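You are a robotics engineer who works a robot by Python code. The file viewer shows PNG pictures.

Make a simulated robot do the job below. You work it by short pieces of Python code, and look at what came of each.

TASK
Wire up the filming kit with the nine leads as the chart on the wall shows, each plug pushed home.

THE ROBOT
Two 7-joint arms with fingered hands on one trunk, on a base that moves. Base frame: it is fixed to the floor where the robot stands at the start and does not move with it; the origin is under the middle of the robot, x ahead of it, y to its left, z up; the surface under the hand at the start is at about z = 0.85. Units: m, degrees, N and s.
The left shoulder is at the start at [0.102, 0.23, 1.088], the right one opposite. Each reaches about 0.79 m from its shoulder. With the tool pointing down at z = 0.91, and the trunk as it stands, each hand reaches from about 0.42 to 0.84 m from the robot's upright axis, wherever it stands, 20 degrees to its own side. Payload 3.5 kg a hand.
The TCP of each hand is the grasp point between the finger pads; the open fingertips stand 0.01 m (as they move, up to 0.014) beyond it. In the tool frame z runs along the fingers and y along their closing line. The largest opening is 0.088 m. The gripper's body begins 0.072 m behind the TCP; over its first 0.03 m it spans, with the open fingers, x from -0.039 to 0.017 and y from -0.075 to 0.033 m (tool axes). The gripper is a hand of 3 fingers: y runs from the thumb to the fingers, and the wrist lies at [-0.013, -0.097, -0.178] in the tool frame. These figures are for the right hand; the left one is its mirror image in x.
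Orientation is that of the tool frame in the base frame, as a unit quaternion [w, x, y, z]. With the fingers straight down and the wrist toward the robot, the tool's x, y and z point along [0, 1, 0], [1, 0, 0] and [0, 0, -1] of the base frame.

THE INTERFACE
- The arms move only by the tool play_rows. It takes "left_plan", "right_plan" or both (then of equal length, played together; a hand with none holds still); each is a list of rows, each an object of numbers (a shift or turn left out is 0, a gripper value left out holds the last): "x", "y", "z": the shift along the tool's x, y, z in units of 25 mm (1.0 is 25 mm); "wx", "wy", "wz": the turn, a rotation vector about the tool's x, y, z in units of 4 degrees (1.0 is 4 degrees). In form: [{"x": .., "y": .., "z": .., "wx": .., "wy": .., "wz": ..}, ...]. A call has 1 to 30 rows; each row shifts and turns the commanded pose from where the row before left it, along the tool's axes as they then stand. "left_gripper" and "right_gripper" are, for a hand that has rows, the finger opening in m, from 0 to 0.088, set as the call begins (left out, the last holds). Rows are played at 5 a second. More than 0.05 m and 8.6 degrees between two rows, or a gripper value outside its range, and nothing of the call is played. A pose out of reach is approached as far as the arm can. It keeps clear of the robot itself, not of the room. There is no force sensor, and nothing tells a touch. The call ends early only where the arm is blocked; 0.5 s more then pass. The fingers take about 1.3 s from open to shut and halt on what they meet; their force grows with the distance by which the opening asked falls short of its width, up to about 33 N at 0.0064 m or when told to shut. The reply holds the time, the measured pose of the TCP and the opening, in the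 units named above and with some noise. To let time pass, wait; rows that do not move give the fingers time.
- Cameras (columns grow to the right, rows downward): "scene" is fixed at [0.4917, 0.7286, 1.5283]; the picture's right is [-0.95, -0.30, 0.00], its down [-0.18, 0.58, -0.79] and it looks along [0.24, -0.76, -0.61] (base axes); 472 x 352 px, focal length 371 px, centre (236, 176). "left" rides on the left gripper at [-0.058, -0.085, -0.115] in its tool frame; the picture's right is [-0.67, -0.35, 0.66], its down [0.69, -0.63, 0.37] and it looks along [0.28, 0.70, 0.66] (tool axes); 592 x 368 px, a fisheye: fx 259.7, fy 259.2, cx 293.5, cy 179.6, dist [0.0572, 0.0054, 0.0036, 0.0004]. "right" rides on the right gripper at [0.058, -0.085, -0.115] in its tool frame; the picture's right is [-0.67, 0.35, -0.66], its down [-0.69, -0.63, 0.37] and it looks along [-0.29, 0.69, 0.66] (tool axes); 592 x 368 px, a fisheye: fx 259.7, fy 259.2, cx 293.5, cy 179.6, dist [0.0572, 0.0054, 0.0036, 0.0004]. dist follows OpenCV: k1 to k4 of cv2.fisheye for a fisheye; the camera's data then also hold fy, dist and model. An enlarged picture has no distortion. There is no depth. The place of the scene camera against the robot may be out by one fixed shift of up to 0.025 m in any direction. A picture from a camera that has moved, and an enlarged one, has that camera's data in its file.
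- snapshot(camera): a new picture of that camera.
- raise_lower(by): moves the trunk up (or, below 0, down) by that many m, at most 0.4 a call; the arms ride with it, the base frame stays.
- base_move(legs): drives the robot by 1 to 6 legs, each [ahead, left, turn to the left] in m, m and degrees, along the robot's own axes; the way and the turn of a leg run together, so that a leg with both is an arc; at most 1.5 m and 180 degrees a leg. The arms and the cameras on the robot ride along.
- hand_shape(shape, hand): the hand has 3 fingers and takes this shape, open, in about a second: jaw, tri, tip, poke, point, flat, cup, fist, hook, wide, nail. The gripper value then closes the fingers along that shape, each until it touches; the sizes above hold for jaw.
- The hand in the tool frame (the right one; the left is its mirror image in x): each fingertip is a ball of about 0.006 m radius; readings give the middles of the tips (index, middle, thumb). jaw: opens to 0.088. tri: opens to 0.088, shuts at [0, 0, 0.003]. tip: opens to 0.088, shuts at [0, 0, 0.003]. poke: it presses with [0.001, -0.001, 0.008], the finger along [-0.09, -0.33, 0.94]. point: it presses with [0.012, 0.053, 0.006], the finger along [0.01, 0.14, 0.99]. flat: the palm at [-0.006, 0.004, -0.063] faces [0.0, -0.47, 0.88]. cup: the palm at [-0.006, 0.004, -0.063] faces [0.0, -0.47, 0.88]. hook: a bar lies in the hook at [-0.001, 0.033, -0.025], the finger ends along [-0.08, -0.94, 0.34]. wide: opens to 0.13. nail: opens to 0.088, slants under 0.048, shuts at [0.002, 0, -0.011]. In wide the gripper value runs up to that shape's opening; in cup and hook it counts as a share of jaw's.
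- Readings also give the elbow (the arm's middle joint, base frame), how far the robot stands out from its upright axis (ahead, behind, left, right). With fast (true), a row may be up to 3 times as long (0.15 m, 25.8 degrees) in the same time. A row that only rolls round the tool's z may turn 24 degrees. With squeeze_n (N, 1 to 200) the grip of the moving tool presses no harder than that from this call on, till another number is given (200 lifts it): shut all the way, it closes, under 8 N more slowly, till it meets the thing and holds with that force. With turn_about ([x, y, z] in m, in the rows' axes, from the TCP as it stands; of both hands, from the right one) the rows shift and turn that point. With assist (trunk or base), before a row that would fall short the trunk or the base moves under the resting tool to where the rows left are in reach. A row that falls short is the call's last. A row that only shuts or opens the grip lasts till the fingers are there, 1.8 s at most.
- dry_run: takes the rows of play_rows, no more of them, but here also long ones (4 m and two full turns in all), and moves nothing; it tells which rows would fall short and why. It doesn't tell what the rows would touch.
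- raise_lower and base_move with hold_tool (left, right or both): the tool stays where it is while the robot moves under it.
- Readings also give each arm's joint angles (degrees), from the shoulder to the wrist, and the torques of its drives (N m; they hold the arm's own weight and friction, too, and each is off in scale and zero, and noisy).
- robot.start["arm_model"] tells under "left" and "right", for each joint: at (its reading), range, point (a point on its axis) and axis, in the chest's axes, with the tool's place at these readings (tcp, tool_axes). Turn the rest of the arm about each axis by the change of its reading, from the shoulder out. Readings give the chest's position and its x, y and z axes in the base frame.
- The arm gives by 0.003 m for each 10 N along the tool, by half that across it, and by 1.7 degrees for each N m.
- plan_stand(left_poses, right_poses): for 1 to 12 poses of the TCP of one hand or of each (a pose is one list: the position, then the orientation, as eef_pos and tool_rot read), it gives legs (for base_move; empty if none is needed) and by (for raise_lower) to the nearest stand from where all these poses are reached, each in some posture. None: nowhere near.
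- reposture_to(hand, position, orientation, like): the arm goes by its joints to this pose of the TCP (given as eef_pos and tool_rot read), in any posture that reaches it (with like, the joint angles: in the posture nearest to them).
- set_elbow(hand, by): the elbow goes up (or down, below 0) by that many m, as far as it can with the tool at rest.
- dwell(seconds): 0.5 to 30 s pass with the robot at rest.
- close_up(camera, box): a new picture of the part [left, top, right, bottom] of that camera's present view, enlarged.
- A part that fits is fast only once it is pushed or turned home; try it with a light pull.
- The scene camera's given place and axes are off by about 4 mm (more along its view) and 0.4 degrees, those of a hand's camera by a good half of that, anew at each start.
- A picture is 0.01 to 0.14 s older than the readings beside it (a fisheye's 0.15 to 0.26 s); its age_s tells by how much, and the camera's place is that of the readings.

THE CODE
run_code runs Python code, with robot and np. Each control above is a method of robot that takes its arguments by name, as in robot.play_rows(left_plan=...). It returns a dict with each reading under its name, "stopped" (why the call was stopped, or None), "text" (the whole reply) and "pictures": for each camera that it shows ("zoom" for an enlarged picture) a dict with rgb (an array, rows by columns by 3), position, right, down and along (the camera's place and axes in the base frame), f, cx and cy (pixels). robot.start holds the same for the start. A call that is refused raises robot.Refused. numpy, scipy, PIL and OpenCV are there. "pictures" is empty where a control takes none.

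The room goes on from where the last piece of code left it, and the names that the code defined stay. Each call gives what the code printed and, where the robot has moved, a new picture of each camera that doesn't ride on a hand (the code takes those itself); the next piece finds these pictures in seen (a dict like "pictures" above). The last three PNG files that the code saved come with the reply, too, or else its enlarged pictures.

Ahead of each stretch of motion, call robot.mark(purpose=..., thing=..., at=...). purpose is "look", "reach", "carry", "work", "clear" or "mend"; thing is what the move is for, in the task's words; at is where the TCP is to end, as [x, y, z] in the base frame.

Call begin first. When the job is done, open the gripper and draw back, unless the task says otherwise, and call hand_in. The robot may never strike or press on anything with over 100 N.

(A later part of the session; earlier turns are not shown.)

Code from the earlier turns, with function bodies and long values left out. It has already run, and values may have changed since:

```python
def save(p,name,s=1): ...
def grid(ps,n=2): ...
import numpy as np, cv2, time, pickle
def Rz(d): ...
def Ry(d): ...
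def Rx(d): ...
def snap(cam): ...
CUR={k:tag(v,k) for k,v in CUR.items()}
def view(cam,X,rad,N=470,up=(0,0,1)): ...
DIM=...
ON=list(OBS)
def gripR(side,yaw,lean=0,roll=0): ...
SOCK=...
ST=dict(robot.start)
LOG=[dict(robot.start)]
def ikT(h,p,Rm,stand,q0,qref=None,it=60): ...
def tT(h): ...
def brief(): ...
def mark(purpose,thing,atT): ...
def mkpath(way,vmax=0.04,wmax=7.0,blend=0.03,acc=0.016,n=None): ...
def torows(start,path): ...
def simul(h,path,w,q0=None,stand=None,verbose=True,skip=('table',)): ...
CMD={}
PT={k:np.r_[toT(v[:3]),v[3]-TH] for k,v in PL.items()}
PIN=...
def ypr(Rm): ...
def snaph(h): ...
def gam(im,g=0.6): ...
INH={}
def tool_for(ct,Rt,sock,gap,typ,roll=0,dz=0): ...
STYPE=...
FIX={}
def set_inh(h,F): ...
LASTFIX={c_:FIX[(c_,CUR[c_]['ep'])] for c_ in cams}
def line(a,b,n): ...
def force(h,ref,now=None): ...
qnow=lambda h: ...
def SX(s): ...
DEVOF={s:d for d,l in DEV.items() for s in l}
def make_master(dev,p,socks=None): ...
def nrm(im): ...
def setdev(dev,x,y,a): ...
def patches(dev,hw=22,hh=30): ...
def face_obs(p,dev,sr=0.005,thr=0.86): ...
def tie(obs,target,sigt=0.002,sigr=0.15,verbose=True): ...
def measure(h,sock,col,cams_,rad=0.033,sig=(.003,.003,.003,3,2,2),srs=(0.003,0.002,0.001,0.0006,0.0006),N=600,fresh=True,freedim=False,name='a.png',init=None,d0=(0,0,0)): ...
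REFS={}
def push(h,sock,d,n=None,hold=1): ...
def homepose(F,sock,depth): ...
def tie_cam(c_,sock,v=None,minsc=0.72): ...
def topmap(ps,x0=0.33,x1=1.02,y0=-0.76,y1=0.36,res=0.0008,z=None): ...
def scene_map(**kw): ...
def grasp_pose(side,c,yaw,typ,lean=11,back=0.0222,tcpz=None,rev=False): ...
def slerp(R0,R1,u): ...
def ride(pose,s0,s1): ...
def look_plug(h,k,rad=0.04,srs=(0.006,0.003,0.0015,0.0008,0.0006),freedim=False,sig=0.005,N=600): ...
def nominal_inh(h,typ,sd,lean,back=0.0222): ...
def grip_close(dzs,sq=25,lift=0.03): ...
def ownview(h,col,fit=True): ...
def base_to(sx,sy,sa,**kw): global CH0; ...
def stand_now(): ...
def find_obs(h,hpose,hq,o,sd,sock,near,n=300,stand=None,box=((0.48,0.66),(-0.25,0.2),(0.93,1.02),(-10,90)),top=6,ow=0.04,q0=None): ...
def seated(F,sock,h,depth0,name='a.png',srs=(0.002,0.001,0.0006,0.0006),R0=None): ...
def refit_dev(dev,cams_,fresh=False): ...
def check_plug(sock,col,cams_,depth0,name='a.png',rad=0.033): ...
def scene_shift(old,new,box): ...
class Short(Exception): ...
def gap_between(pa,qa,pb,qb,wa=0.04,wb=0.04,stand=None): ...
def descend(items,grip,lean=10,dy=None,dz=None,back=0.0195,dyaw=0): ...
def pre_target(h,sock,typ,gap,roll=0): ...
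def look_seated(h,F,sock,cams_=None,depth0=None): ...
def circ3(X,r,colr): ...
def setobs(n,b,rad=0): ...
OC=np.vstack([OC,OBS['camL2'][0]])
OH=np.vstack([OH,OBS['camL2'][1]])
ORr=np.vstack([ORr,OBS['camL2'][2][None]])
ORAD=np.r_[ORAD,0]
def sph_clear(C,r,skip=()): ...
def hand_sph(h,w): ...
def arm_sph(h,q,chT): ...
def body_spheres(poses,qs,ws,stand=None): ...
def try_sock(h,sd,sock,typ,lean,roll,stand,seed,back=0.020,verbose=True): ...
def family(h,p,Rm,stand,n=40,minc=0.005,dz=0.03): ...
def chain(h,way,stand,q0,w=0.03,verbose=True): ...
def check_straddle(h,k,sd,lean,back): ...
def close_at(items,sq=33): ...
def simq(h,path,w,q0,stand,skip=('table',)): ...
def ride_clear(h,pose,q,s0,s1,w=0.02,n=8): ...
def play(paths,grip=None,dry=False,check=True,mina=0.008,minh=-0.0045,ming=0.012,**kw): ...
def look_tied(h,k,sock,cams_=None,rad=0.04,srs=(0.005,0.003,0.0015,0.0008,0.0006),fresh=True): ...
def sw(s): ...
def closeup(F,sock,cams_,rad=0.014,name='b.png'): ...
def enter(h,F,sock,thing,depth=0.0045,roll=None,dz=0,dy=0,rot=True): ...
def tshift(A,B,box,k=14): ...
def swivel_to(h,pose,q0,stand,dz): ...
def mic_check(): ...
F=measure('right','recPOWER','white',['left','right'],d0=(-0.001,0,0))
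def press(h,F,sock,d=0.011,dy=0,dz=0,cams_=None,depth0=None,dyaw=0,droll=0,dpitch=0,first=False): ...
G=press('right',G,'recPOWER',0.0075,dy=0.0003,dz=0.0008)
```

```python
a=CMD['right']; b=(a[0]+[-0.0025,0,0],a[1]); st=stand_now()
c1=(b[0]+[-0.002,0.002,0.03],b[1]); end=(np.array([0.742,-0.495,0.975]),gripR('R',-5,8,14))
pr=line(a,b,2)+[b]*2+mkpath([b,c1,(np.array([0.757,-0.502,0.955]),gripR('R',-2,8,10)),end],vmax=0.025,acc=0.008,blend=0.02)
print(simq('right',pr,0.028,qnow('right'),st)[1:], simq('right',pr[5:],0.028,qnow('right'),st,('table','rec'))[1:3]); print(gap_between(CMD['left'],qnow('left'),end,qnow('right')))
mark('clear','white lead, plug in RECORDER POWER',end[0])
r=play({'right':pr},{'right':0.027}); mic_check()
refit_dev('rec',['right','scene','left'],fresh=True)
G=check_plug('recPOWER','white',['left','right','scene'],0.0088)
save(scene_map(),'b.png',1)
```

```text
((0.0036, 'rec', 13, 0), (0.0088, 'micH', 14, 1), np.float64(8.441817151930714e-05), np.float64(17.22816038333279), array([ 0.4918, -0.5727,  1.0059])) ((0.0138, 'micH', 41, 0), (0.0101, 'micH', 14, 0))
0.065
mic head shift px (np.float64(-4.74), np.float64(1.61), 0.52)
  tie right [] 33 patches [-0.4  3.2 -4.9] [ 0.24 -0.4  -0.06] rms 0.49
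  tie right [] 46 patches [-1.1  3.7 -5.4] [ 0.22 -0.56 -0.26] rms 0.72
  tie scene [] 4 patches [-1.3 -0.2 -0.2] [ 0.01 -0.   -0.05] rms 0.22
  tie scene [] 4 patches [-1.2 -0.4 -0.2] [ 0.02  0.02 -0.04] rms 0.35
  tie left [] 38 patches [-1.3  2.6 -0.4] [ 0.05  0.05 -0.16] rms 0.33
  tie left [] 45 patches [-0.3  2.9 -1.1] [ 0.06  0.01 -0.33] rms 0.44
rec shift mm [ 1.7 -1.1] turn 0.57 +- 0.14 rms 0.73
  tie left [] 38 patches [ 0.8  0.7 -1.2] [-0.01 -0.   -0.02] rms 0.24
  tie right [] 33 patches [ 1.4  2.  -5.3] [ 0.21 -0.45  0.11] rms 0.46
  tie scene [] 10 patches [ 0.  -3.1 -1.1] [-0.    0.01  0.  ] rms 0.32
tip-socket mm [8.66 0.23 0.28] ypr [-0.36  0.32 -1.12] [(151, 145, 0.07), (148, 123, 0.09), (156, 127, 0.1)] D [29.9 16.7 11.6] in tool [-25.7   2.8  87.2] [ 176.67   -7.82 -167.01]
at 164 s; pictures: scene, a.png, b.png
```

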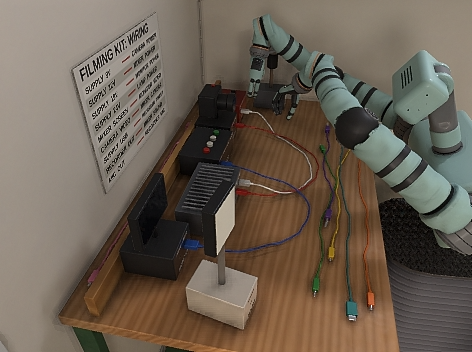

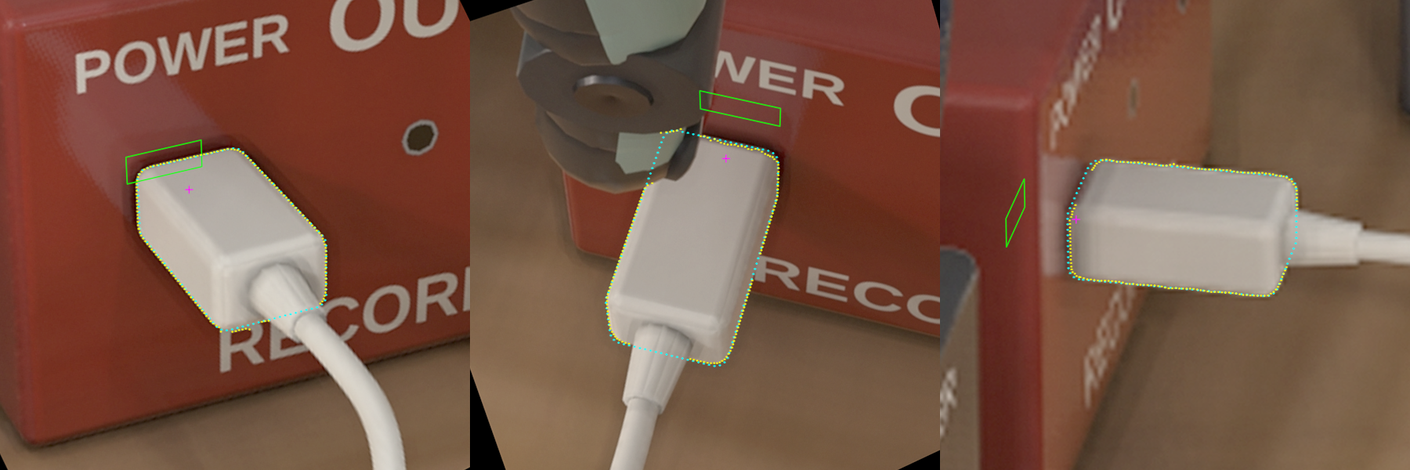

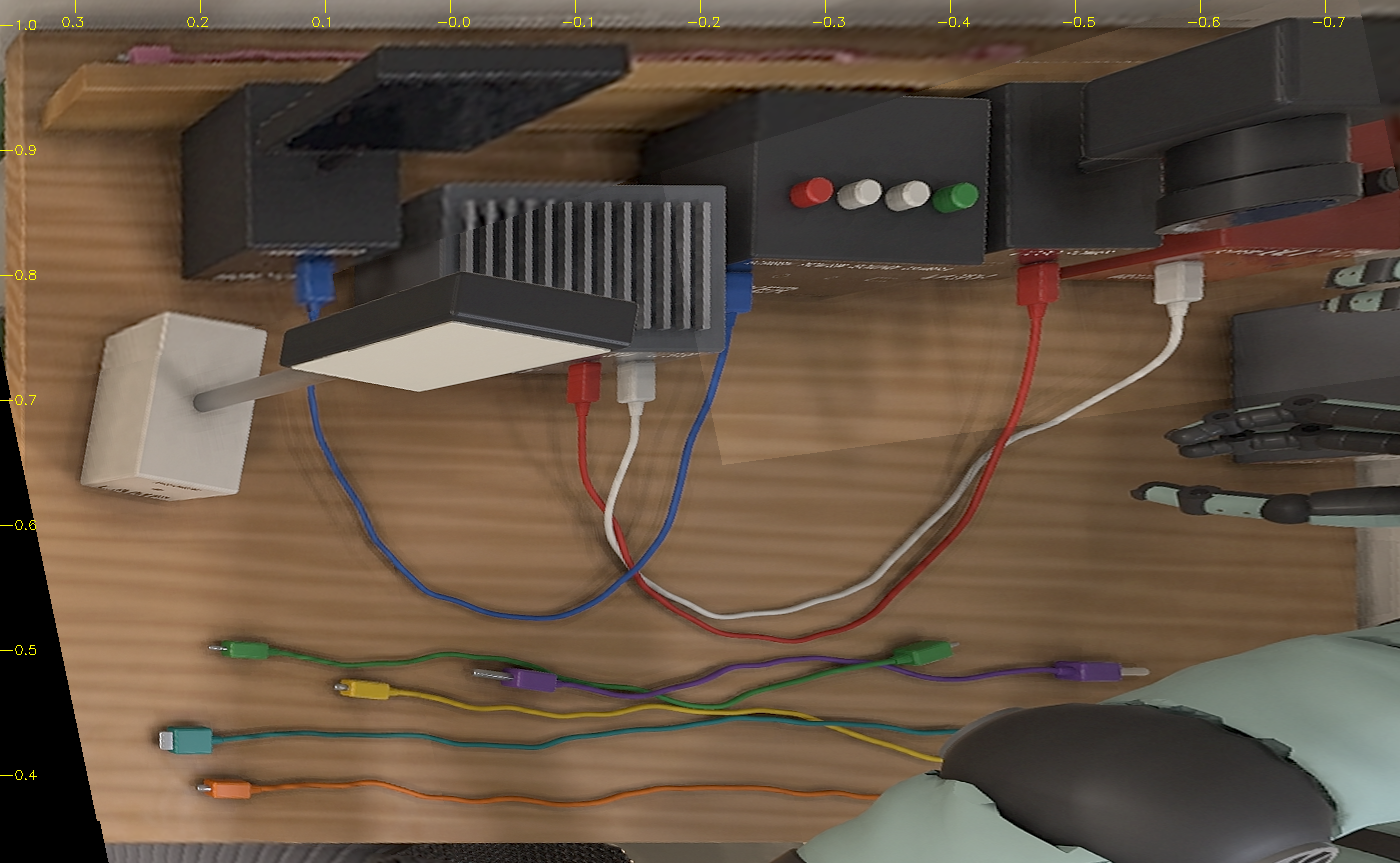

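```python
def addobs(n,b,rad=0):
    global OC,OH,ORr,ORAD
    if n in ON: setobs(n,b,rad); return
    ON.append(n); OC=np.vstack([OC,b[0]]); OH=np.vstack([OH,b[1]]); ORr=np.concatenate([ORr,[b[2]]]); ORAD=np.r_[ORAD,rad]
def add_plug(s):
    D=DIM[STYPE[s]]; Rs=Rz(SOCK[s][2]); addobs('p_'+s,(SX(s)-Rs[:,0]*0.017,np.array([0.017,D[1]/2,D[2]/2])-0.0018,Rs),0.0018)
print(type(ON),type(OC),type(ORr),type(ORAD))
for s in ('9V','USB','camPOWER','recPOWER','mxSCREEN','monVIDEO'): add_plug(s)
def sock_pose(h,sd,sock,typ,lean,roll,gap):
    """tool pose with the plug's tip `gap` before the socket, hand rolled toward upright"""
    rev=(h[0]=='r')==(sd=='L'); inh=nominal_inh(h,typ,sd,lean,0.0165 if rev else 0.0203)
    return tool_for(*inh,sock,gap,typ,roll if sd=='L' else -roll)
def eval_sock(h,sd,sock,typ,lean,roll,st,q0,start=None,w=0.01):
    pl=PIN[typ][2]; a=sock_pose(h,sd,sock,typ,lean,roll,0.008); b=sock_pose(h,sd,sock,typ,lean,roll,-pl); c=sock_pose(h,sd,sock,typ,lean,roll,-pl-0.005)
    dev={'rec':'rec','mixer':'mixer','camera':'camB','micd':'micB','supply':'supply','monitor':'monB','lampd':'lampB'}[DEVOF[sock]]
    if start is not None: q0=simq(h,mkpath([start,(a[0]+[-0.03,0,0.04],a[1]),a]),w,q0,st)[0]
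    o=simq(h,[a]*2+line(a,b,3),w,q0,st,('table',dev)); q,e=ikT(h,*c,st,o[0]); s=hand_sph(h,w)
    face=sph_clear(b[0]+s[:,:3]@b[1].T,s[:,3],[n for n in ON if n!=dev])[0]
    print(h[0]+sd,sock,'lean',lean,'roll',roll,st,'face',face,'hand',o[1][:3],'arm',o[2][:3],'e',round(max(e,o[3]),4),'mg',round(o[4]),np.degrees(o[0]).round(0),o[5].round(2)); return a,o[0]
qg=np.radians([100,100,-64,97,112,-78,40])
stg=(np.array([0.55,-0.4,0.95]),gripR('L',85,10))
for st in [(0.06,-0.215,3),(0.06,-0.19,0)]:
    for sock,typ,rolls in (('recOUT','j3',(0,8,20)),('recMIC','j6',(0,15,30))):
        for roll in rolls: eval_sock('right','L',sock,typ,10,roll,st,qg,stg)
    eval_sock('right','R','recMIC','j6',10,33,st,qg,(stg[0],gripR('R',-90,10)))
for st in [(0.03,-0.15,-8),(0.05,-0.15,0),(0.0,-0.13,-10),(0.06,-0.215,3)]:
    eval_sock('right','R','mic','j6',10,36,st,qg,(stg[0],gripR('R',-90,10)))
    eval_sock('right','L','mic','j6',10,10,st,qg,stg)
```

```text
<class 'list'> <class 'numpy.ndarray'> <class 'numpy.ndarray'> <class 'numpy.ndarray'>
rL recOUT lean 10 roll 0 (0.06, -0.215, 3) face 0.005 hand (0.0113, 'p_recPOWER', 25) arm (0.0466, 'camL2', 15) e 0.0002 mg 3 [ 131.   65. -102.   67.  121. -124.  164.] [ 0.47 -0.57  1.06]
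rL recOUT lean 10 roll 8 (0.06, -0.215, 3) face 0.005 hand (0.0137, 'p_recPOWER', 25) arm (0.0678, 'camL2', 15) e 0.0002 mg 4 [ 124.   68.  -87.   66.  121. -127.  163.] [ 0.47 -0.59  1.04]
rL recOUT lean 10 roll 20 (0.06, -0.215, 3) face 0.005 hand (0.0164, 'p_recPOWER', 24) arm (0.0666, 'wallR', 6) e 0.0002 mg 9 [ 118.   70.  -76.   62.  124. -125.  159.] [ 0.47 -0.6   1.02]
rL recMIC lean 10 roll 0 (0.06, -0.215, 3) face 0.0058 hand (0.0081, 'micB', 15) arm (0.0678, 'wallR', 6) e 0.0002 mg 4 [ 125.   69.  -91.   66.  115. -126.  160.] [ 0.47 -0.6   1.04]
rL recMIC lean 10 roll 15 (0.06, -0.215, 3) face 0.0058 hand (-0.0002, 'micB', 3) arm (0.049, 'wallR', 6) e 0.0002 mg 9 [ 116.   72.  -74.   61.  119. -127.  155.] [ 0.46 -0.61  1.02]
rL recMIC lean 10 roll 30 (0.06, -0.215, 3) face 0.0058 hand (-0.0064, 'micB', 5) arm (0.0038, 'micH', 15) e 0.0001 mg 19 [ 115.   74.  -73.   54.  128. -120.  147.] [ 0.46 -0.62  1.02]
rR recMIC lean 10 roll 33 (0.06, -0.215, 3) face 0.0047 hand (0.0144, 'p_recPOWER', 15) arm (0.0318, 'micH', 14) e 0.0 mg 31 [ 107.   62.  -44.   46.  125. -133.  -36.] [ 0.49 -0.58  0.98]
rL recOUT lean 10 roll 0 (0.06, -0.19, 0) face 0.005 hand (0.0113, 'p_recPOWER', 25) arm (0.0466, 'camL2', 15) e 0.0002 mg 4 [ 123.   62.  -86.   62.  114. -130.  162.] [ 0.47 -0.56  1.03]
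rL recOUT lean 10 roll 8 (0.06, -0.19, 0) face 0.005 hand (0.0137, 'p_recPOWER', 25) arm (0.0678, 'camL2', 15) e 0.0002 mg 8 [ 120.   63.  -80.   60.  116. -129.  159.] [ 0.47 -0.57  1.03]
rL recOUT lean 10 roll 20 (0.06, -0.19, 0) face 0.005 hand (0.0164, 'p_recPOWER', 24) arm (0.075, 'micH', 14) e 0.0002 mg 14 [ 119.   66.  -77.   56.  122. -123.  153.] [ 0.46 -0.58  1.02]
rL recMIC lean 10 roll 0 (0.06, -0.19, 0) face 0.0058 hand (0.0081, 'micB', 15) arm (0.0694, 'camL2', 15) e 0.0002 mg 6 [ 118.   65.  -78.   60.  108. -130.  156.] [ 0.47 -0.58  1.02]
rL recMIC lean 10 roll 15 (0.06, -0.19, 0) face 0.0058 hand (-0.0002, 'micB', 3) arm (0.056, 'micH', 14) e 0.0002 mg 15 [ 118.   67.  -75.   54.  116. -124.  148.] [ 0.46 -0.59  1.02]
rL recMIC lean 10 roll 30 (0.06, -0.19, 0) face 0.0058 hand (-0.0064, 'micB', 5) arm (0.0038, 'micH', 15) e 0.0002 mg 24 [ 117.   68.  -74.   45.  126. -119.  140.] [ 0.46 -0.59  1.02]
rR recMIC lean 10 roll 33 (0.06, -0.19, 0) face 0.0047 hand (0.0144, 'p_recPOWER', 15) arm (0.032, 'micH', 15) e 0.0001 mg 31 [ 111.   56.  -45.   35.  120. -131.  -44.] [ 0.49 -0.55  0.99]
rR mic lean 10 roll 36 (0.03, -0.15, -8) face 0.0049 hand (0.0295, 'micH', 41) arm (0.0298, 'micH', 15) e 0.0001 mg 27 [ 103.   72.  -48.   60.  132. -132.  -44.] [ 0.35 -0.63  0.98]
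rL mic lean 10 roll 10 (0.03, -0.15, -8) face 0.0051 hand (0.0216, 'wallR', 3) arm (0.0284, 'wallR', 6) e 0.0001 mg 25 [ 116.   81.  -77.   74.  114. -119.  143.] [ 0.31 -0.64  1.03]
rR mic lean 10 roll 36 (0.05, -0.15, 0) face 0.0049 hand (0.0295, 'micH', 41) arm (0.0298, 'micH', 15) e 0.0001 mg 22 [ 102.   95.  -61.   74.  140. -119.  -49.] [ 0.34 -0.64  1.01]
rL mic lean 10 roll 10 (0.05, -0.15, 0) face 0.0051 hand (0.0216, 'wallR', 3) arm (0.0302, 'wallR', 6) e 0.0001 mg 26 [ 102.   99.  -64.   86.  116. -121.  145.] [ 0.31 -0.65  1.02]
rR mic lean 10 roll 36 (0.0, -0.13, -10) face 0.0049 hand (0.0295, 'micH', 41) arm (0.0299, 'micH', 15) e 0.0001 mg 32 [ 111.   58.  -48.   35.  121. -130.  -58.] [ 0.35 -0.57  1.  ]
rL mic lean 10 roll 10 (0.0, -0.13, -10) face 0.0051 hand (0.0216, 'wallR', 3) arm (0.0611, 'micH', 15) e 0.0002 mg 34 [ 118.   71.  -79.   57.  110. -114.  132.] [ 0.31 -0.6   1.02]
rR mic lean 10 roll 36 (0.06, -0.215, 3) face 0.0049 hand (0.0295, 'micH', 41) arm (-0.0237, 'wallR', 6) e 0.0001 mg 21 [ 100.  101.  -59.   89.  142. -116.  -39.] [ 0.34 -0.7   1.02]
rL mic lean 10 roll 10 (0.06, -0.215, 3) face 0.0051 hand (0.0216, 'wallR', 3) arm (-0.0258, 'wallR', 6) e 0.0001 mg 11 [ 106.  104.  -68.   99.  123. -127.  160.] [ 0.32 -0.71  1.03]
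at 164 s; pictures: none, as the robot has not moved
```

```python
def dry_at(ways,stand):
    """dry run of way points (bench frame) as if the robot stood at `stand`"""
    s0=stand_now(); rows={}
    for h,way in ways.items():
        w=[CMD[h]]+[ride(p,stand,s0) for p in way]; pth=mkpath(w,vmax=0.045,wmax=8,acc=0.05)
        if len(pth)>30: pth=[pth[i] for i in np.linspace(0,len(pth)-1,30).round().astype(int)]
        rows[h]=torows(CMD[h],pth)
    N=max(len(v) for v in rows.values()); r=robot.dry_run(**{h+'_plan':v+[{'x':0.0}]*(N-len(v)) for h,v in rows.items()})
    return [l[:230] for l in r['text'].split('\n') if 'short' in l] or 'ok'
snap('scene'); ims=[view('scene',np.r_[PT[k][:2],0.855],0.06,N=470)['rgb'] for k in ('purpleL','greenR','purpleR')]
save(grid(ims,3),'a.png',1)
s0=stand_now(); g=grasp_pose('L',PT['purpleL'],PT['purpleL'][3],'j6',10,0.016); hv=(g[0]+[0,0,0.06],g[1])
for st in [(-0.03,-0.1,10),(-0.03,-0.05,5),(-0.05,-0.13,12),(-0.02,-0.12,18)]:
    a=ride(CMD['right'],s0,st); b=ride(CMD['left'],s0,st); print(st,a[0].round(2),b[0].round(2),ride_clear('right',CMD['right'],qnow('right'),s0,st),ride_clear('left',CMD['left'],qnow('left'),s0,st))
    o=simq('right',mkpath([a,hv,g]),0.03,qnow('right'),st); print('  ',o[1:3],round(o[3],4),round(o[4]),np.degrees(o[0]).round(0),o[5].round(2))
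    lp=(np.array([0.56,0.12,1.0]),gripR('L',70,10)); print('  ',dry_at({'right':[hv,g],'left':[lp]},st))
```

```text
(-0.03, -0.1, 10) [ 0.68 -0.29  0.98] [ 0.56 -0.2   0.96] ((0.0431, 'camL2', 15), (0.0629, 'table', 2)) ((0.0987, 'table', 0), (0.1078, 'table', 1))
   ((0.1012, 'mixer', 12, 0), (0.0596, 'table', 3, 5)) 0.0001 15 [ 121.   58.  -71.  129.  111. -119.  156.] [ 0.45 -0.37  1.03]
   ok
(-0.03, -0.05, 5) [ 0.66 -0.3   0.98] [ 0.55 -0.2   0.96] ((0.0463, 'camL2', 15), (0.0629, 'table', 2)) ((0.0987, 'table', 0), (0.1078, 'table', 1))
   ((0.117, 'mixer', 12, 0), (0.0641, 'table', 4, 5)) 0.0002 13 [ 118.   60.  -67.  131.  108. -117.  149.] [ 0.42 -0.38  1.02]
   ok
(-0.05, -0.13, 12) [ 0.67 -0.3   0.98] [ 0.54 -0.21  0.96] ((0.045, 'camL2', 15), (0.0629, 'table', 2)) ((0.0987, 'table', 0), (0.1078, 'table', 1))
   ((0.1139, 'mixer', 12, 0), (0.0616, 'table', 3, 5)) 0.0002 18 [ 121.   55.  -71.  124.  109. -119.  154.] [ 0.44 -0.38  1.03]
   ok
(-0.02, -0.12, 18) [ 0.71 -0.21  0.98] [ 0.58 -0.13  0.96] ((0.0346, 'camL2', 15), (0.0629, 'table', 2)) ((0.0987, 'table', 0), (0.1078, 'table', 1))
   ((0.057, 'supply', 12, 3), (0.0544, 'table', 2, 5)) 0.0001 7 [ 122.   66.  -71.  136.  116. -123.  165.] [ 0.48 -0.36  1.04]
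   ok
at 164 s; pictures: scene, a.png
```

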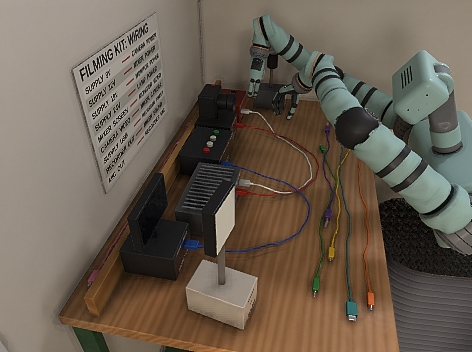

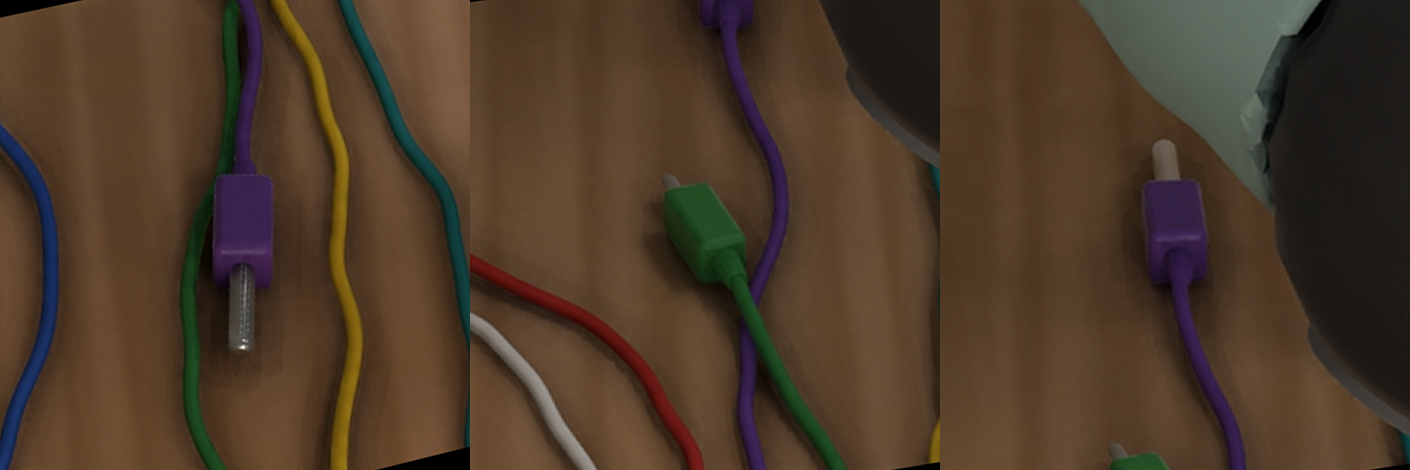

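```python
mark('reach','purple lead, left plug',g[0])
base_to(-0.035,-0.095,9); brief()
g=grasp_pose('L',PT['purpleL'],PT['purpleL'][3],'j6',8,0.016); hv=(g[0]+[0,0,0.058],g[1])
a=CMD['right']; b=CMD['left']; lp=(np.array([0.57,0.135,0.99]),gripR('L',55,10))
pl=mkpath([b,lp],vmax=0.045); pr=mkpath([a,(np.array([0.56,-0.17,0.965]),slerp(a[1],hv[1],0.6)),(hv[0]+[0.008,-0.01,0.012],hv[1]),hv],n=len(pl)+3)
ql=simul('left',pl,0.027); qr=simul('right',pr,0.032); print(gap_between(lp,ql,hv,qr)); play({'left':pl,'right':pr},dry=True)
```

```text
stand [-0.031 -0.1    9.13 ] stopped None
t 166.2 stand [-0.031 -0.1    9.13 ] chest [0.0733, -0.0724, 0.9514]
  left [ 0.5553 -0.2059  0.9605] w 0.0269 q [147.7, 17.0, -84.8, 65.0, 115.8, -80.5, 61.1] elbow [0.341 0.091 1.113]
  right [ 0.6774 -0.305   0.9758] w 0.0257 q [110.5, 60.9, -32.8, 52.9, 146.9, -145.8, -4.8] elbow [ 0.435 -0.414  1.009]
left 11 rows; hand (0.1033, 'lampP', 15, 10) arm (0.1416, 'lampP', 15, 10) ikerr 0.0001 margin (22, 1, 0) q [135.  70. -79.  93. 123. -82.  33.] elbow [0.274 0.358 1.086]
right 17 rows; hand (0.1043, 'mixer', 12, 0) arm (0.0658, 'table', 3, 4) ikerr 0.0002 margin (18, 5, 0) q [ 131.   57.  -70.  123.  121. -121.  151.] elbow [ 0.43  -0.371  1.071]
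0.174
DRY ok
at 166 s; pictures: scene
```

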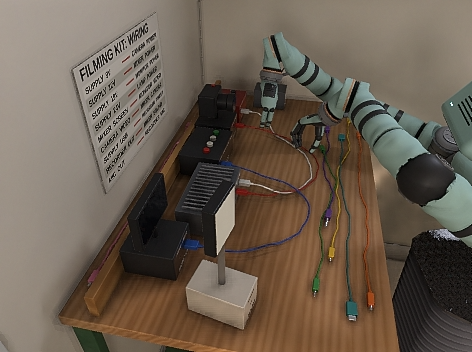

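```python
r=play({'left':pl,'right':pr+[hv]},{'right':0.032}); mic_check()
F,img=look_plug('right','purpleL',freedim=True,rad=0.045); save(img,'a.png',1.3); brief(); vP=F['views'][0]
```

```text
mic head shift px (np.float64(-0.37), np.float64(-0.42), 0.96)
purpleL [ 0.4748 -0.0613  0.8567] [82.06 -0.   -0.  ] [(119, 116, 0.02)] [30.19 14.86 14.72]
t 170.6 stand [-0.033 -0.1    9.13 ] chest [0.072, -0.0725, 0.9516]
  left [0.5709 0.1364 0.9886] w 0.0269 q [133.6, 70.1, -77.6, 93.9, 122.5, -82.5, 33.6] elbow [0.269 0.36  1.088]
  right [ 0.4802 -0.06    0.922 ] w 0.0294 q [130.8, 57.6, -70.7, 123.3, 120.9, -119.9, 151.5] elbow [ 0.428 -0.373  1.081]
at 171 s; pictures: scene, a.png
```

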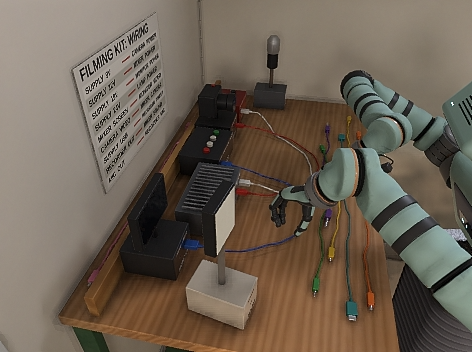

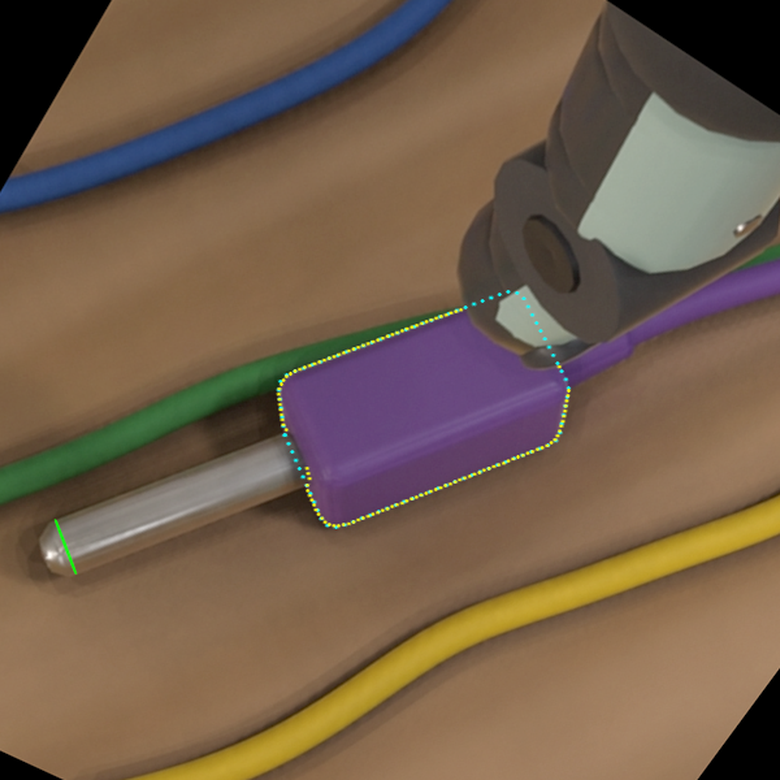

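```python
DIM['j6']=np.array([0.0299,0.0147,0.0146]); PIN['j6']=(0.00635,0.00635,0.030)
F,img=look_plug('right','purpleL',rad=0.045)
descend({'right':(F,'L')},{'right':0.032},lean=8,back=0.0162,dz={'right':0.0005})
F1,img=check_straddle('right','purpleL','L',8,0.0162)
snaph('left'); v=view('left',F1['c'],0.045,N=600); save(grid([img,gam(v['rgb'],0.7)],2) if v is not None else img,'a.png',1.1)
```

```text
purpleL [ 0.4748 -0.0611  0.8568] [81.78 -0.    0.  ] [(121, 114, 0.1)] [29.9 14.7 14.6]
right d [-0.0059 -0.003  -0.0588]
DRY ok
{'right': ([0.4712, -0.0632, 0.8633], [-1.2, -1.7, 1.4])}
purpleL [ 0.4743 -0.0615  0.8568] [81.89 -0.   -0.  ] [(152, 142, 0.03)] [29.9 14.7 14.6]
nominal [ 1.  -3.   4.8] in tool [1.  1.5 6.1] [  -0.26   -7.52 -179.96] [ 0.4725 -0.0631  0.8627]
tips in plug frame [[4.6, -20.9, 4.1], [-10.5, -20.5, 2.1], [-1.4, 23.1, 2.6]]
at 172 s; pictures: scene, a.png
```

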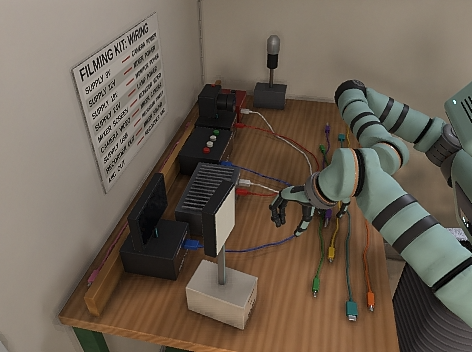

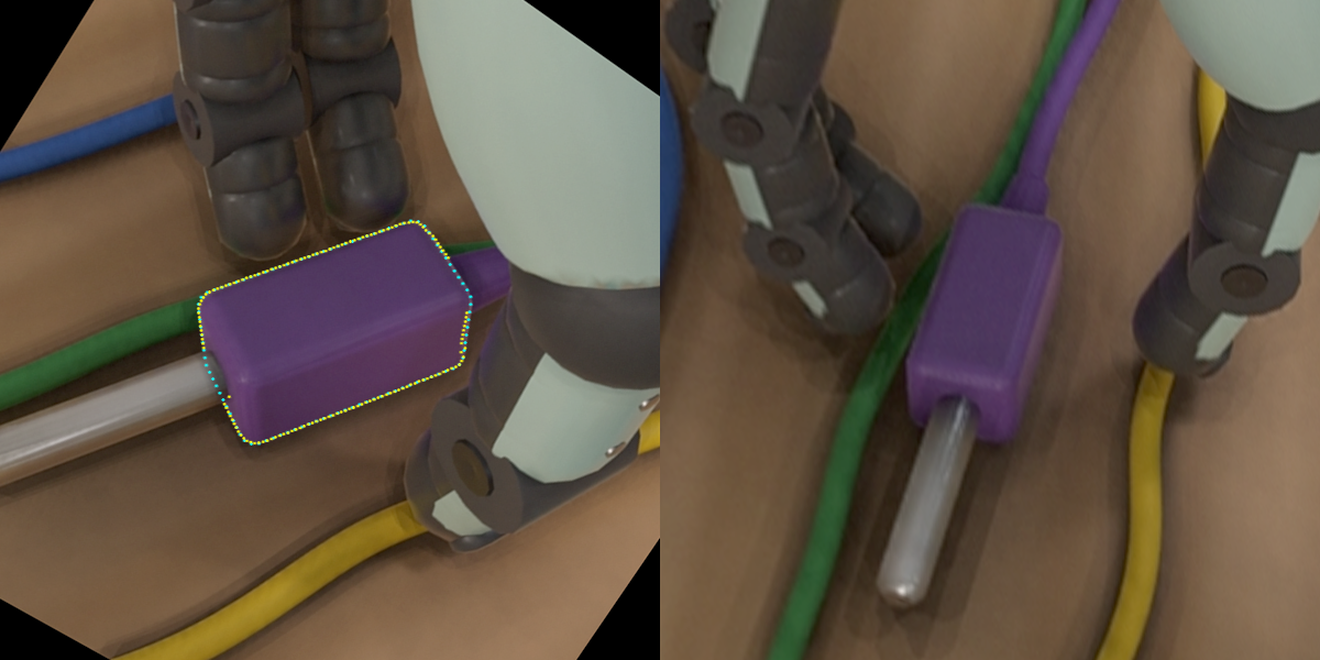

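```python
close_at({'right':(F1,[0.0015,-0.002,0.0])},sq=26)
mark('carry','purple lead, left plug',SX('recMIC')-[0.06,0,0])
a=CMD['right']; r=play({'right':mkpath([a,(a[0]+[0.004,-0.002,0.028],a[1])],vmax=0.015,acc=0.008)})
F2,img=ownview('right','purple'); print(ST['right_fingertips'])
snaph('left'); v=view('left',F2['c'],0.06,N=600); save(grid([img,gam(v['rgb'],0.7)],2),'a.png',1.1)
```

```text
{'right': (0.0071, [0.4755, -0.0625, 0.8627])}
right [(101, 97, 0.04)] in tool [-0.4 -4.1  4.1] [   0.27   -9.67 -177.98] 0.0039
[[0.0037, 0.0087, 0.0046], [-0.0122, 0.0084, 0.0029], [-0.0002, -0.0136, 0.0032]]
at 175 s; pictures: scene, a.png
```

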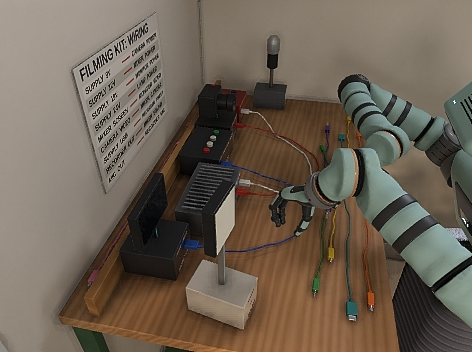

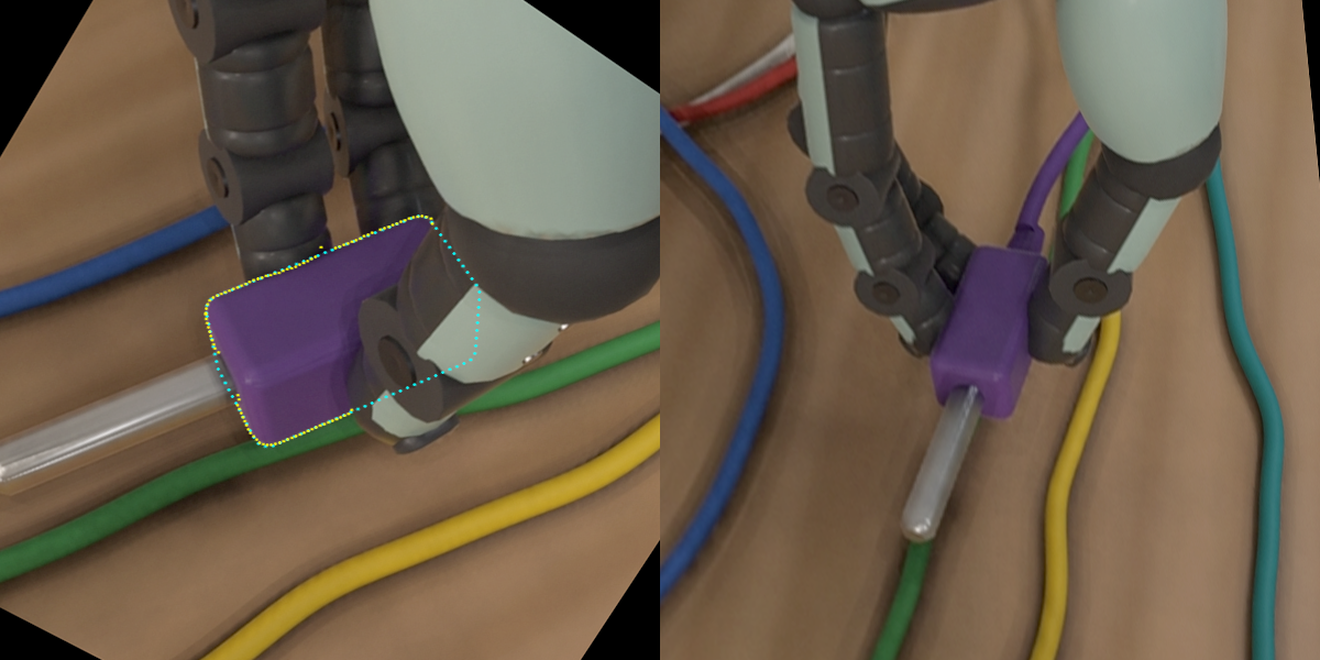

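```python
for l in LOG:
    for h in ('left','right'):
        if l.get(h+'_width',1)<0.0195 and h+'_fingertips' in l: print(l['clock'],h,l[h+'_width'],(np.array(l[h+'_fingertips'])*1000).round(1).tolist())
snaph('right'); snaph('left'); tp,tR=tT('right')
save(grid([gam(view(c_,tp,0.03,N=600)['rgb'],0.55) for c_ in ('right','left')],2),'a.png',1.1)
```

```text
11.7 left 0.0087 [[-5.2, 13.3, 3.6], [9.3, 9.8, 3.6], [-1.5, -13.6, 2.9]]
11.7 right 0.0111 [[4.5, 13.3, 3.6], [-9.1, 10.0, 3.1], [-0.1, -14.1, 3.5]]
13.2 left 0.0065 [[-4.2, 9.1, 2.8], [9.2, 10.1, 2.8], [0.8, -10.5, 2.6]]
13.2 right 0.0072 [[4.4, 8.1, 3.4], [-9.6, 8.9, 2.4], [0.2, -11.2, 2.1]]
17.5 left 0.0056 [[-7.0, 8.3, 2.8], [11.4, 9.2, 1.8], [1.3, -11.3, 2.6]]
17.5 right 0.0072 [[4.1, 7.8, 3.1], [-9.6, 8.9, 2.4], [0.2, -11.2, 2.1]]
20.1 left 0.0059 [[-5.6, 8.9, 3.8], [9.3, 6.3, 1.9], [-2.0, -11.5, 2.1]]
20.1 right 0.0061 [[5.0, 7.7, 3.4], [-9.0, 9.2, 2.1], [1.4, -10.6, 2.6]]
22.1 left 0.0064 [[-3.9, 9.3, 2.6], [8.6, 8.1, 1.9], [-0.9, -10.4, 2.2]]
22.1 right 0.0064 [[5.0, 7.7, 3.4], [-9.0, 9.2, 2.1], [1.4, -10.6, 2.6]]
24.0 left 0.0053 [[-5.0, 9.1, 4.0], [11.2, 6.9, 1.8], [-1.8, -10.0, 2.5]]
24.0 right 0.0064 [[5.0, 7.7, 3.4], [-9.0, 9.2, 2.1], [1.4, -10.6, 2.6]]
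26.2 left 0.0053 [[-6.6, 8.8, 4.0], [7.6, 8.0, 1.3], [-2.3, -10.6, 1.9]]
26.2 right 0.0067 [[5.9, 8.0, 1.7], [-7.6, 8.3, 1.7], [1.4, -10.6, 2.6]]
26.8 left 0.0049 [[-6.6, 8.8, 4.0], [7.6, 8.0, 1.3], [-2.3, -10.6, 1.9]]
26.8 right 0.0067 [[5.9, 8.0, 1.7], [-7.6, 8.3, 1.7], [1.4, -10.6, 2.6]]
27.8 left 0.0048 [[-4.8, 8.8, 4.3], [8.2, 7.9, 3.0], [0.2, -10.3, 2.1]]
27.8 right 0.0067 [[5.9, 8.0, 1.7], [-7.6, 8.3, 1.7], [1.4, -10.6, 2.6]]
30.3 right 0.0062 [[5.1, 7.7, 2.8], [-10.8, 10.0, 3.5], [-2.1, -10.0, 1.6]]
32.8 right 0.0063 [[3.9, 7.0, 2.8], [-10.2, 8.3, 1.9], [-0.4, -12.4, 1.7]]
34.9 right 0.006 [[4.8, 6.8, 3.2], [-9.2, 7.4, 2.0], [1.1, -11.2, 2.0]]
36.4 right 0.0056 [[4.5, 7.7, 3.0], [-8.4, 7.9, 2.1], [2.8, -11.6, 2.3]]
37.3 right 0.0054 [[4.4, 8.1, 2.4], [-5.9, 8.1, 2.2], [-0.1, -11.1, 1.9]]
48.5 left 0.0177 [[-5.7, 12.0, 2.6], [10.0, 11.6, 3.6], [0.3, -16.8, 1.7]]
48.5 right 0.0103 [[4.8, 11.8, 2.9], [-8.1, 11.7, 2.5], [-1.6, -15.9, 3.3]]
49.9 left 0.014 [[-5.7, 12.0, 2.6], [10.0, 11.6, 3.6], [-1.9, -14.4, 2.5]]
49.9 right 0.0102 [[4.8, 11.8, 2.9], [-8.1, 11.7, 2.5], [-1.6, -15.9, 3.3]]
52.3 left 0.008 [[-4.3, 1.1, -0.7], [11.0, 15.4, 5.7], [1.9, -6.1, 0.0]]
52.3 right 0.0102 [[4.8, 11.8, 2.9], [-8.1, 11.7, 2.5], [-1.6, -15.9, 3.3]]
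54.4 left 0.0061 [[-4.6, -2.0, -0.8], [9.9, 15.5, 6.2], [3.5, -6.5, 0.2]]
54.4 right 0.0102 [[4.8, 11.8, 2.9], [-8.1, 11.7, 2.5], [-1.6, -15.9, 3.3]]
58.3 left 0.005 [[-3.8, -4.9, -2.0], [10.2, 16.6, 5.5], [2.6, -5.1, -0.3]]
58.3 right 0.0102 [[4.8, 11.8, 2.9], [-8.1, 11.7, 2.5], [-1.6, -15.9, 3.3]]
63.3 right 0.0101 [[4.8, 11.8, 2.9], [-8.1, 11.7, 2.5], [-1.6, -15.9, 3.3]]
65.1 right 0.0102 [[4.8, 11.8, 2.9], [-8.1, 11.7, 2.5], [-1.6, -15.9, 3.3]]
66.5 right 0.0104 [[4.0, 13.2, 4.4], [-8.1, 11.7, 2.5], [3.4, -13.9, 2.6]]
67.8 right 0.0098 [[5.1, 13.5, 4.3], [-9.0, 12.8, 2.9], [1.6, -14.0, 2.7]]
68.5 right 0.0098 [[5.1, 13.5, 4.3], [-9.0, 12.8, 2.9], [1.6, -14.0, 2.7]]
69.4 right 0.0099 [[4.9, 12.0, 3.6], [-8.7, 12.6, 4.0], [-1.9, -13.9, 2.9]]
69.9 right 0.01 [[4.9, 12.0, 3.6], [-8.7, 14.0, 3.9], [-3.8, -13.9, 3.3]]
71.2 right 0.0099 [[6.5, 12.1, 3.9], [-7.3, 12.8, 4.2], [-2.1, -16.2, 2.8]]
72.1 right 0.0099 [[7.2, 12.5, 3.9], [-9.7, 13.2, 4.2], [-1.0, -15.0, 3.0]]
72.8 right 0.0095 [[7.2, 12.5, 3.9], [-9.7, 13.2, 4.2], [0.1, -15.3, 3.0]]
88.7 right 0.0128 [[5.5, 13.1, 4.0], [-8.9, 13.1, 3.0], [0.5, -13.6, 2.0]]
92.3 right 0.0128 [[1.8, 13.1, 2.4], [-10.4, 12.7, 3.1], [-0.8, -14.7, 1.7]]
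94.2 right 0.0128 [[1.8, 13.1, 2.4], [-10.4, 12.7, 3.1], [-0.5, -14.0, 2.2]]
95.7 right 0.0132 [[7.2, 12.7, 4.0], [-9.8, 13.3, 2.4], [1.7, -13.7, 1.8]]
96.7 right 0.0137 [[6.2, 11.9, 3.6], [-8.7, 12.3, 2.1], [4.0, -15.6, 1.4]]
109.3 left 0.0121 [[-4.7, 9.7, 3.7], [8.5, 10.4, 3.8], [-0.1, -16.9, 3.1]]
113.6 left 0.0071 [[-4.7, 8.6, 3.1], [8.4, 8.5, 3.1], [-0.5, -14.7, 2.1]]
115.4 left 0.007 [[-4.7, 8.6, 3.1], [8.4, 8.5, 3.1], [-1.5, -13.7, 2.3]]
116.8 left 0.0071 [[-5.5, 8.6, 3.2], [8.4, 8.5, 3.1], [-2.2, -14.4, 1.3]]
117.4 left 0.0071 [[-5.5, 8.6, 3.2], [8.4, 8.5, 3.1], [-2.2, -14.4, 1.3]]
126.7 right 0.0122 [[6.1, 10.8, 3.1], [-9.0, 10.9, 3.3], [-0.7, -13.0, 2.1]]
130.2 right 0.0073 [[4.3, 11.7, 2.7], [-10.6, 8.2, 1.1], [4.4, -11.4, 2.0]]
132.2 right 0.0002 [[3.0, -13.9, -6.5], [-5.8, 14.3, 7.2], [-21.0, 4.1, -7.1]]
133.4 right 0.0002 [[3.0, -16.2, -7.4], [-6.7, 13.8, 6.6], [-21.8, 7.2, -6.9]]
135.1 right 0.0002 [[3.2, -19.4, -9.1], [-7.8, 0.1, 2.1], [-14.5, 17.6, -11.3]]
146.0 right 0.013 [[6.6, 9.3, 2.8], [-10.4, 10.7, 3.1], [-0.2, -12.8, 1.9]]
149.2 right 0.0094 [[4.6, 10.0, 2.3], [-9.8, 11.8, 2.7], [-0.2, -12.8, 1.9]]
151.0 right 0.0092 [[4.5, 9.8, 3.0], [-8.6, 10.7, 3.5], [1.9, -13.0, 1.8]]
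151.9 right 0.0092 [[4.5, 9.8, 3.0], [-8.6, 10.7, 3.5], [0.1, -12.7, 2.5]]
153.0 right 0.0092 [[4.5, 9.8, 3.0], [-10.0, 12.1, 2.8], [-1.3, -12.5, 1.5]]
154.0 right 0.0092 [[4.5, 9.8, 3.0], [-9.1, 10.9, 2.6], [-1.8, -12.8, 1.8]]
155.7 right 0.0091 [[4.9, 10.8, 3.0], [-7.9, 10.3, 2.1], [-1.2, -12.7, 2.4]]
157.0 right 0.0091 [[4.9, 10.8, 3.0], [-8.0, 10.5, 2.1], [1.3, -13.1, 1.7]]
158.5 right 0.0091 [[4.9, 10.8, 3.0], [-8.0, 10.5, 2.1], [1.8, -12.8, 1.6]]
173.7 right 0.0071 [[4.7, 9.2, 4.2], [-10.4, 8.9, 5.2], [-0.3, -14.8, 3.1]]
174.8 right 0.0039 [[3.7, 8.7, 4.6], [-12.2, 8.4, 2.9], [-0.2, -13.6, 3.2]]
at 175 s; pictures: a.png
```

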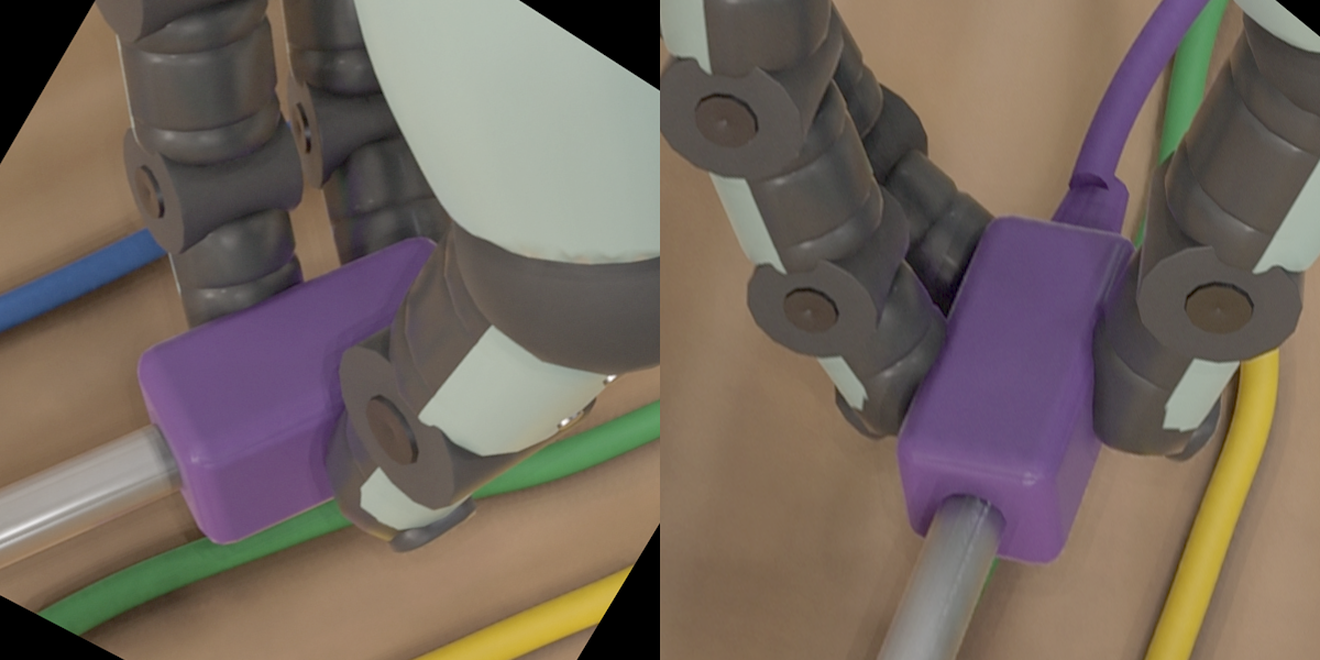

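```python
INH['right']=(np.array([0.0002,-0.0035,0.0045]),Ry(-9)@Rx(181))
print(ypr(INH['right'][1]))
sA=stand_now(); a=CMD['right']; pre=tool_for(*INH['right'],'recMIC',0.008,'j6'); hm=tool_for(*INH['right'],'recMIC',-0.035,'j6'); print(pre[0],hm[0])
for sB in [(0.06,-0.19,0),(0.06,-0.2,3),(0.055,-0.22,0)]:
  for P1,y1 in (((0.57,-0.29),20),((0.56,-0.32),10)):
    p1=(np.array([*P1,0.945]),gripR('L',y1,8)); w1=mkpath([a,(a[0]+[0.02,-0.03,0.045],slerp(a[1],p1[1],0.25)),p1]); q,wh1,wa1,e1,m1,_=simq('right',w1,0.012,qnow('right'),sA)
    whr,war=ride_clear('right',p1,q,sA,sB); p2=ride(p1,sA,sB)
    q2,wh2,wa2,e2,m2,el=simq('right',mkpath([p2,(pre[0]+[-0.02,0.015,0.035],pre[1]),pre,hm]),0.008,q,sB,('table','rec'))
    print(sB,P1,y1,round(m1),p2[0].round(2),'ride',whr[:2],war[:2],'ins',wh2[:2],wa2[:3],round(e2,3),round(m2),np.degrees(q2).round(0),el.round(2))
sB=(0.06,-0.2,2); qR,_=ikT('right',*pre,sB,q2)
o=find_obs('right',pre,qR,'left','L','recMIC',np.array([0.6,-0.2,0.98]),n=700,stand=sB,box=((0.5,0.76),(-0.42,-0.15),(0.925,1.0),(-5,75)),top=8,ow=0.027)
```

```text
[   0.   -9. -179.]
[ 0.7417 -0.5932  0.8935] [ 0.7847 -0.594   0.8935]
(0.06, -0.19, 0) (0.57, -0.29) 20 0 [ 0.63 -0.47  0.94] ride (0.0833, 'table') (0.1075, 'wallR') ins (0.0086, 'micB') (0.0627, 'camL2', 15) 0.0 1 [ 138.   59. -122.   56.  123. -106.  145.] [ 0.46 -0.54  1.08]
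(0.06, -0.19, 0) (0.56, -0.32) 10 0 [ 0.61 -0.5   0.94] ride (0.0833, 'table') (0.1092, 'wallR') ins (0.0086, 'micB') (0.0627, 'camL2', 15) 0.016 0 [ 140.   58. -127.   56.  125. -103.  143.] [ 0.46 -0.54  1.09]
(0.06, -0.2, 3) (0.57, -0.29) 20 0 [ 0.64 -0.45  0.94] ride (0.0833, 'table') (0.1069, 'table') ins (0.0086, 'micB') (0.0627, 'camL2', 15) 0.0 0 [ 140.   65. -124.   61.  123. -107.  148.] [ 0.47 -0.55  1.09]
(0.06, -0.2, 3) (0.56, -0.32) 10 0 [ 0.63 -0.48  0.94] ride (0.0833, 'table') (0.1077, 'table') ins (0.0086, 'micB') (0.0627, 'camL2', 15) 0.017 0 [ 142.   63. -129.   61.  125. -104.  146.] [ 0.47 -0.55  1.09]
(0.055, -0.22, 0) (0.57, -0.29) 20 0 [ 0.62 -0.5   0.94] ride (0.0833, 'table') (0.0775, 'wallR') ins (0.0086, 'micB') (0.0627, 'camL2', 15) 0.0 1 [ 138.   56. -122.   55.  125. -108.  148.] [ 0.47 -0.55  1.08]
(0.055, -0.22, 0) (0.56, -0.32) 10 0 [ 0.61 -0.53  0.94] ride (0.0833, 'table') (0.0792, 'wallR') ins (0.0086, 'micB') (0.0627, 'camL2', 15) 0.016 0 [ 140.   55. -128.   55.  128. -105.  146.] [ 0.46 -0.55  1.09]
0.006 [ 0.596 -0.196  0.98 ] 19 {'scene': [0.0133, 0.0199], 'other': [0.0197, 0.0208], 'px': [243.0, 96.0], 'dist': np.float64(0.58), 'graze': 32, 'elev': 20}
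0.0059 [ 0.592 -0.21   0.995] 41 {'scene': [0.0133, 0.0199], 'other': [0.019, 0.0164], 'px': [290.0, 37.0], 'dist': np.float64(0.55), 'graze': 36, 'elev': 22}
0.0059 [ 0.6   -0.22   0.983] 12 {'scene': [0.0133, 0.0199], 'other': [0.0075, 0.0088], 'px': [236.0, 123.0], 'dist': np.float64(0.56), 'graze': 32, 'elev': 21}
0.0059 [ 0.59  -0.216  0.987] 27 {'scene': [0.0133, 0.0199], 'other': [0.0214, 0.0183], 'px': [259.0, 78.0], 'dist': np.float64(0.56), 'graze': 35, 'elev': 21}
0.0058 [ 0.576 -0.215  0.979] 42 {'scene': [0.0133, 0.0199], 'other': [0.0185, 0.0156], 'px': [282.0, 35.0], 'dist': np.float64(0.55), 'graze': 39, 'elev': 21}
0.0057 [ 0.574 -0.22   0.992] 20 {'scene': [0.0133, 0.0199], 'other': [0.0149, 0.0161], 'px': [244.0, 108.0], 'dist': np.float64(0.57), 'graze': 35, 'elev': 21}
0.0057 [ 0.568 -0.216  0.985] 18 {'scene': [0.0133, 0.0199], 'other': [0.0116, 0.0128], 'px': [237.0, 113.0], 'dist': np.float64(0.58), 'graze': 36, 'elev': 20}
0.0057 [ 0.631 -0.216  0.968] 17 {'scene': [0.0133, 0.0199], 'other': [0.0207, 0.0219], 'px': [244.0, 94.0], 'dist': np.float64(0.54), 'graze': 30, 'elev': 20}
at 175 s; pictures: none, as the robot has not moved
```

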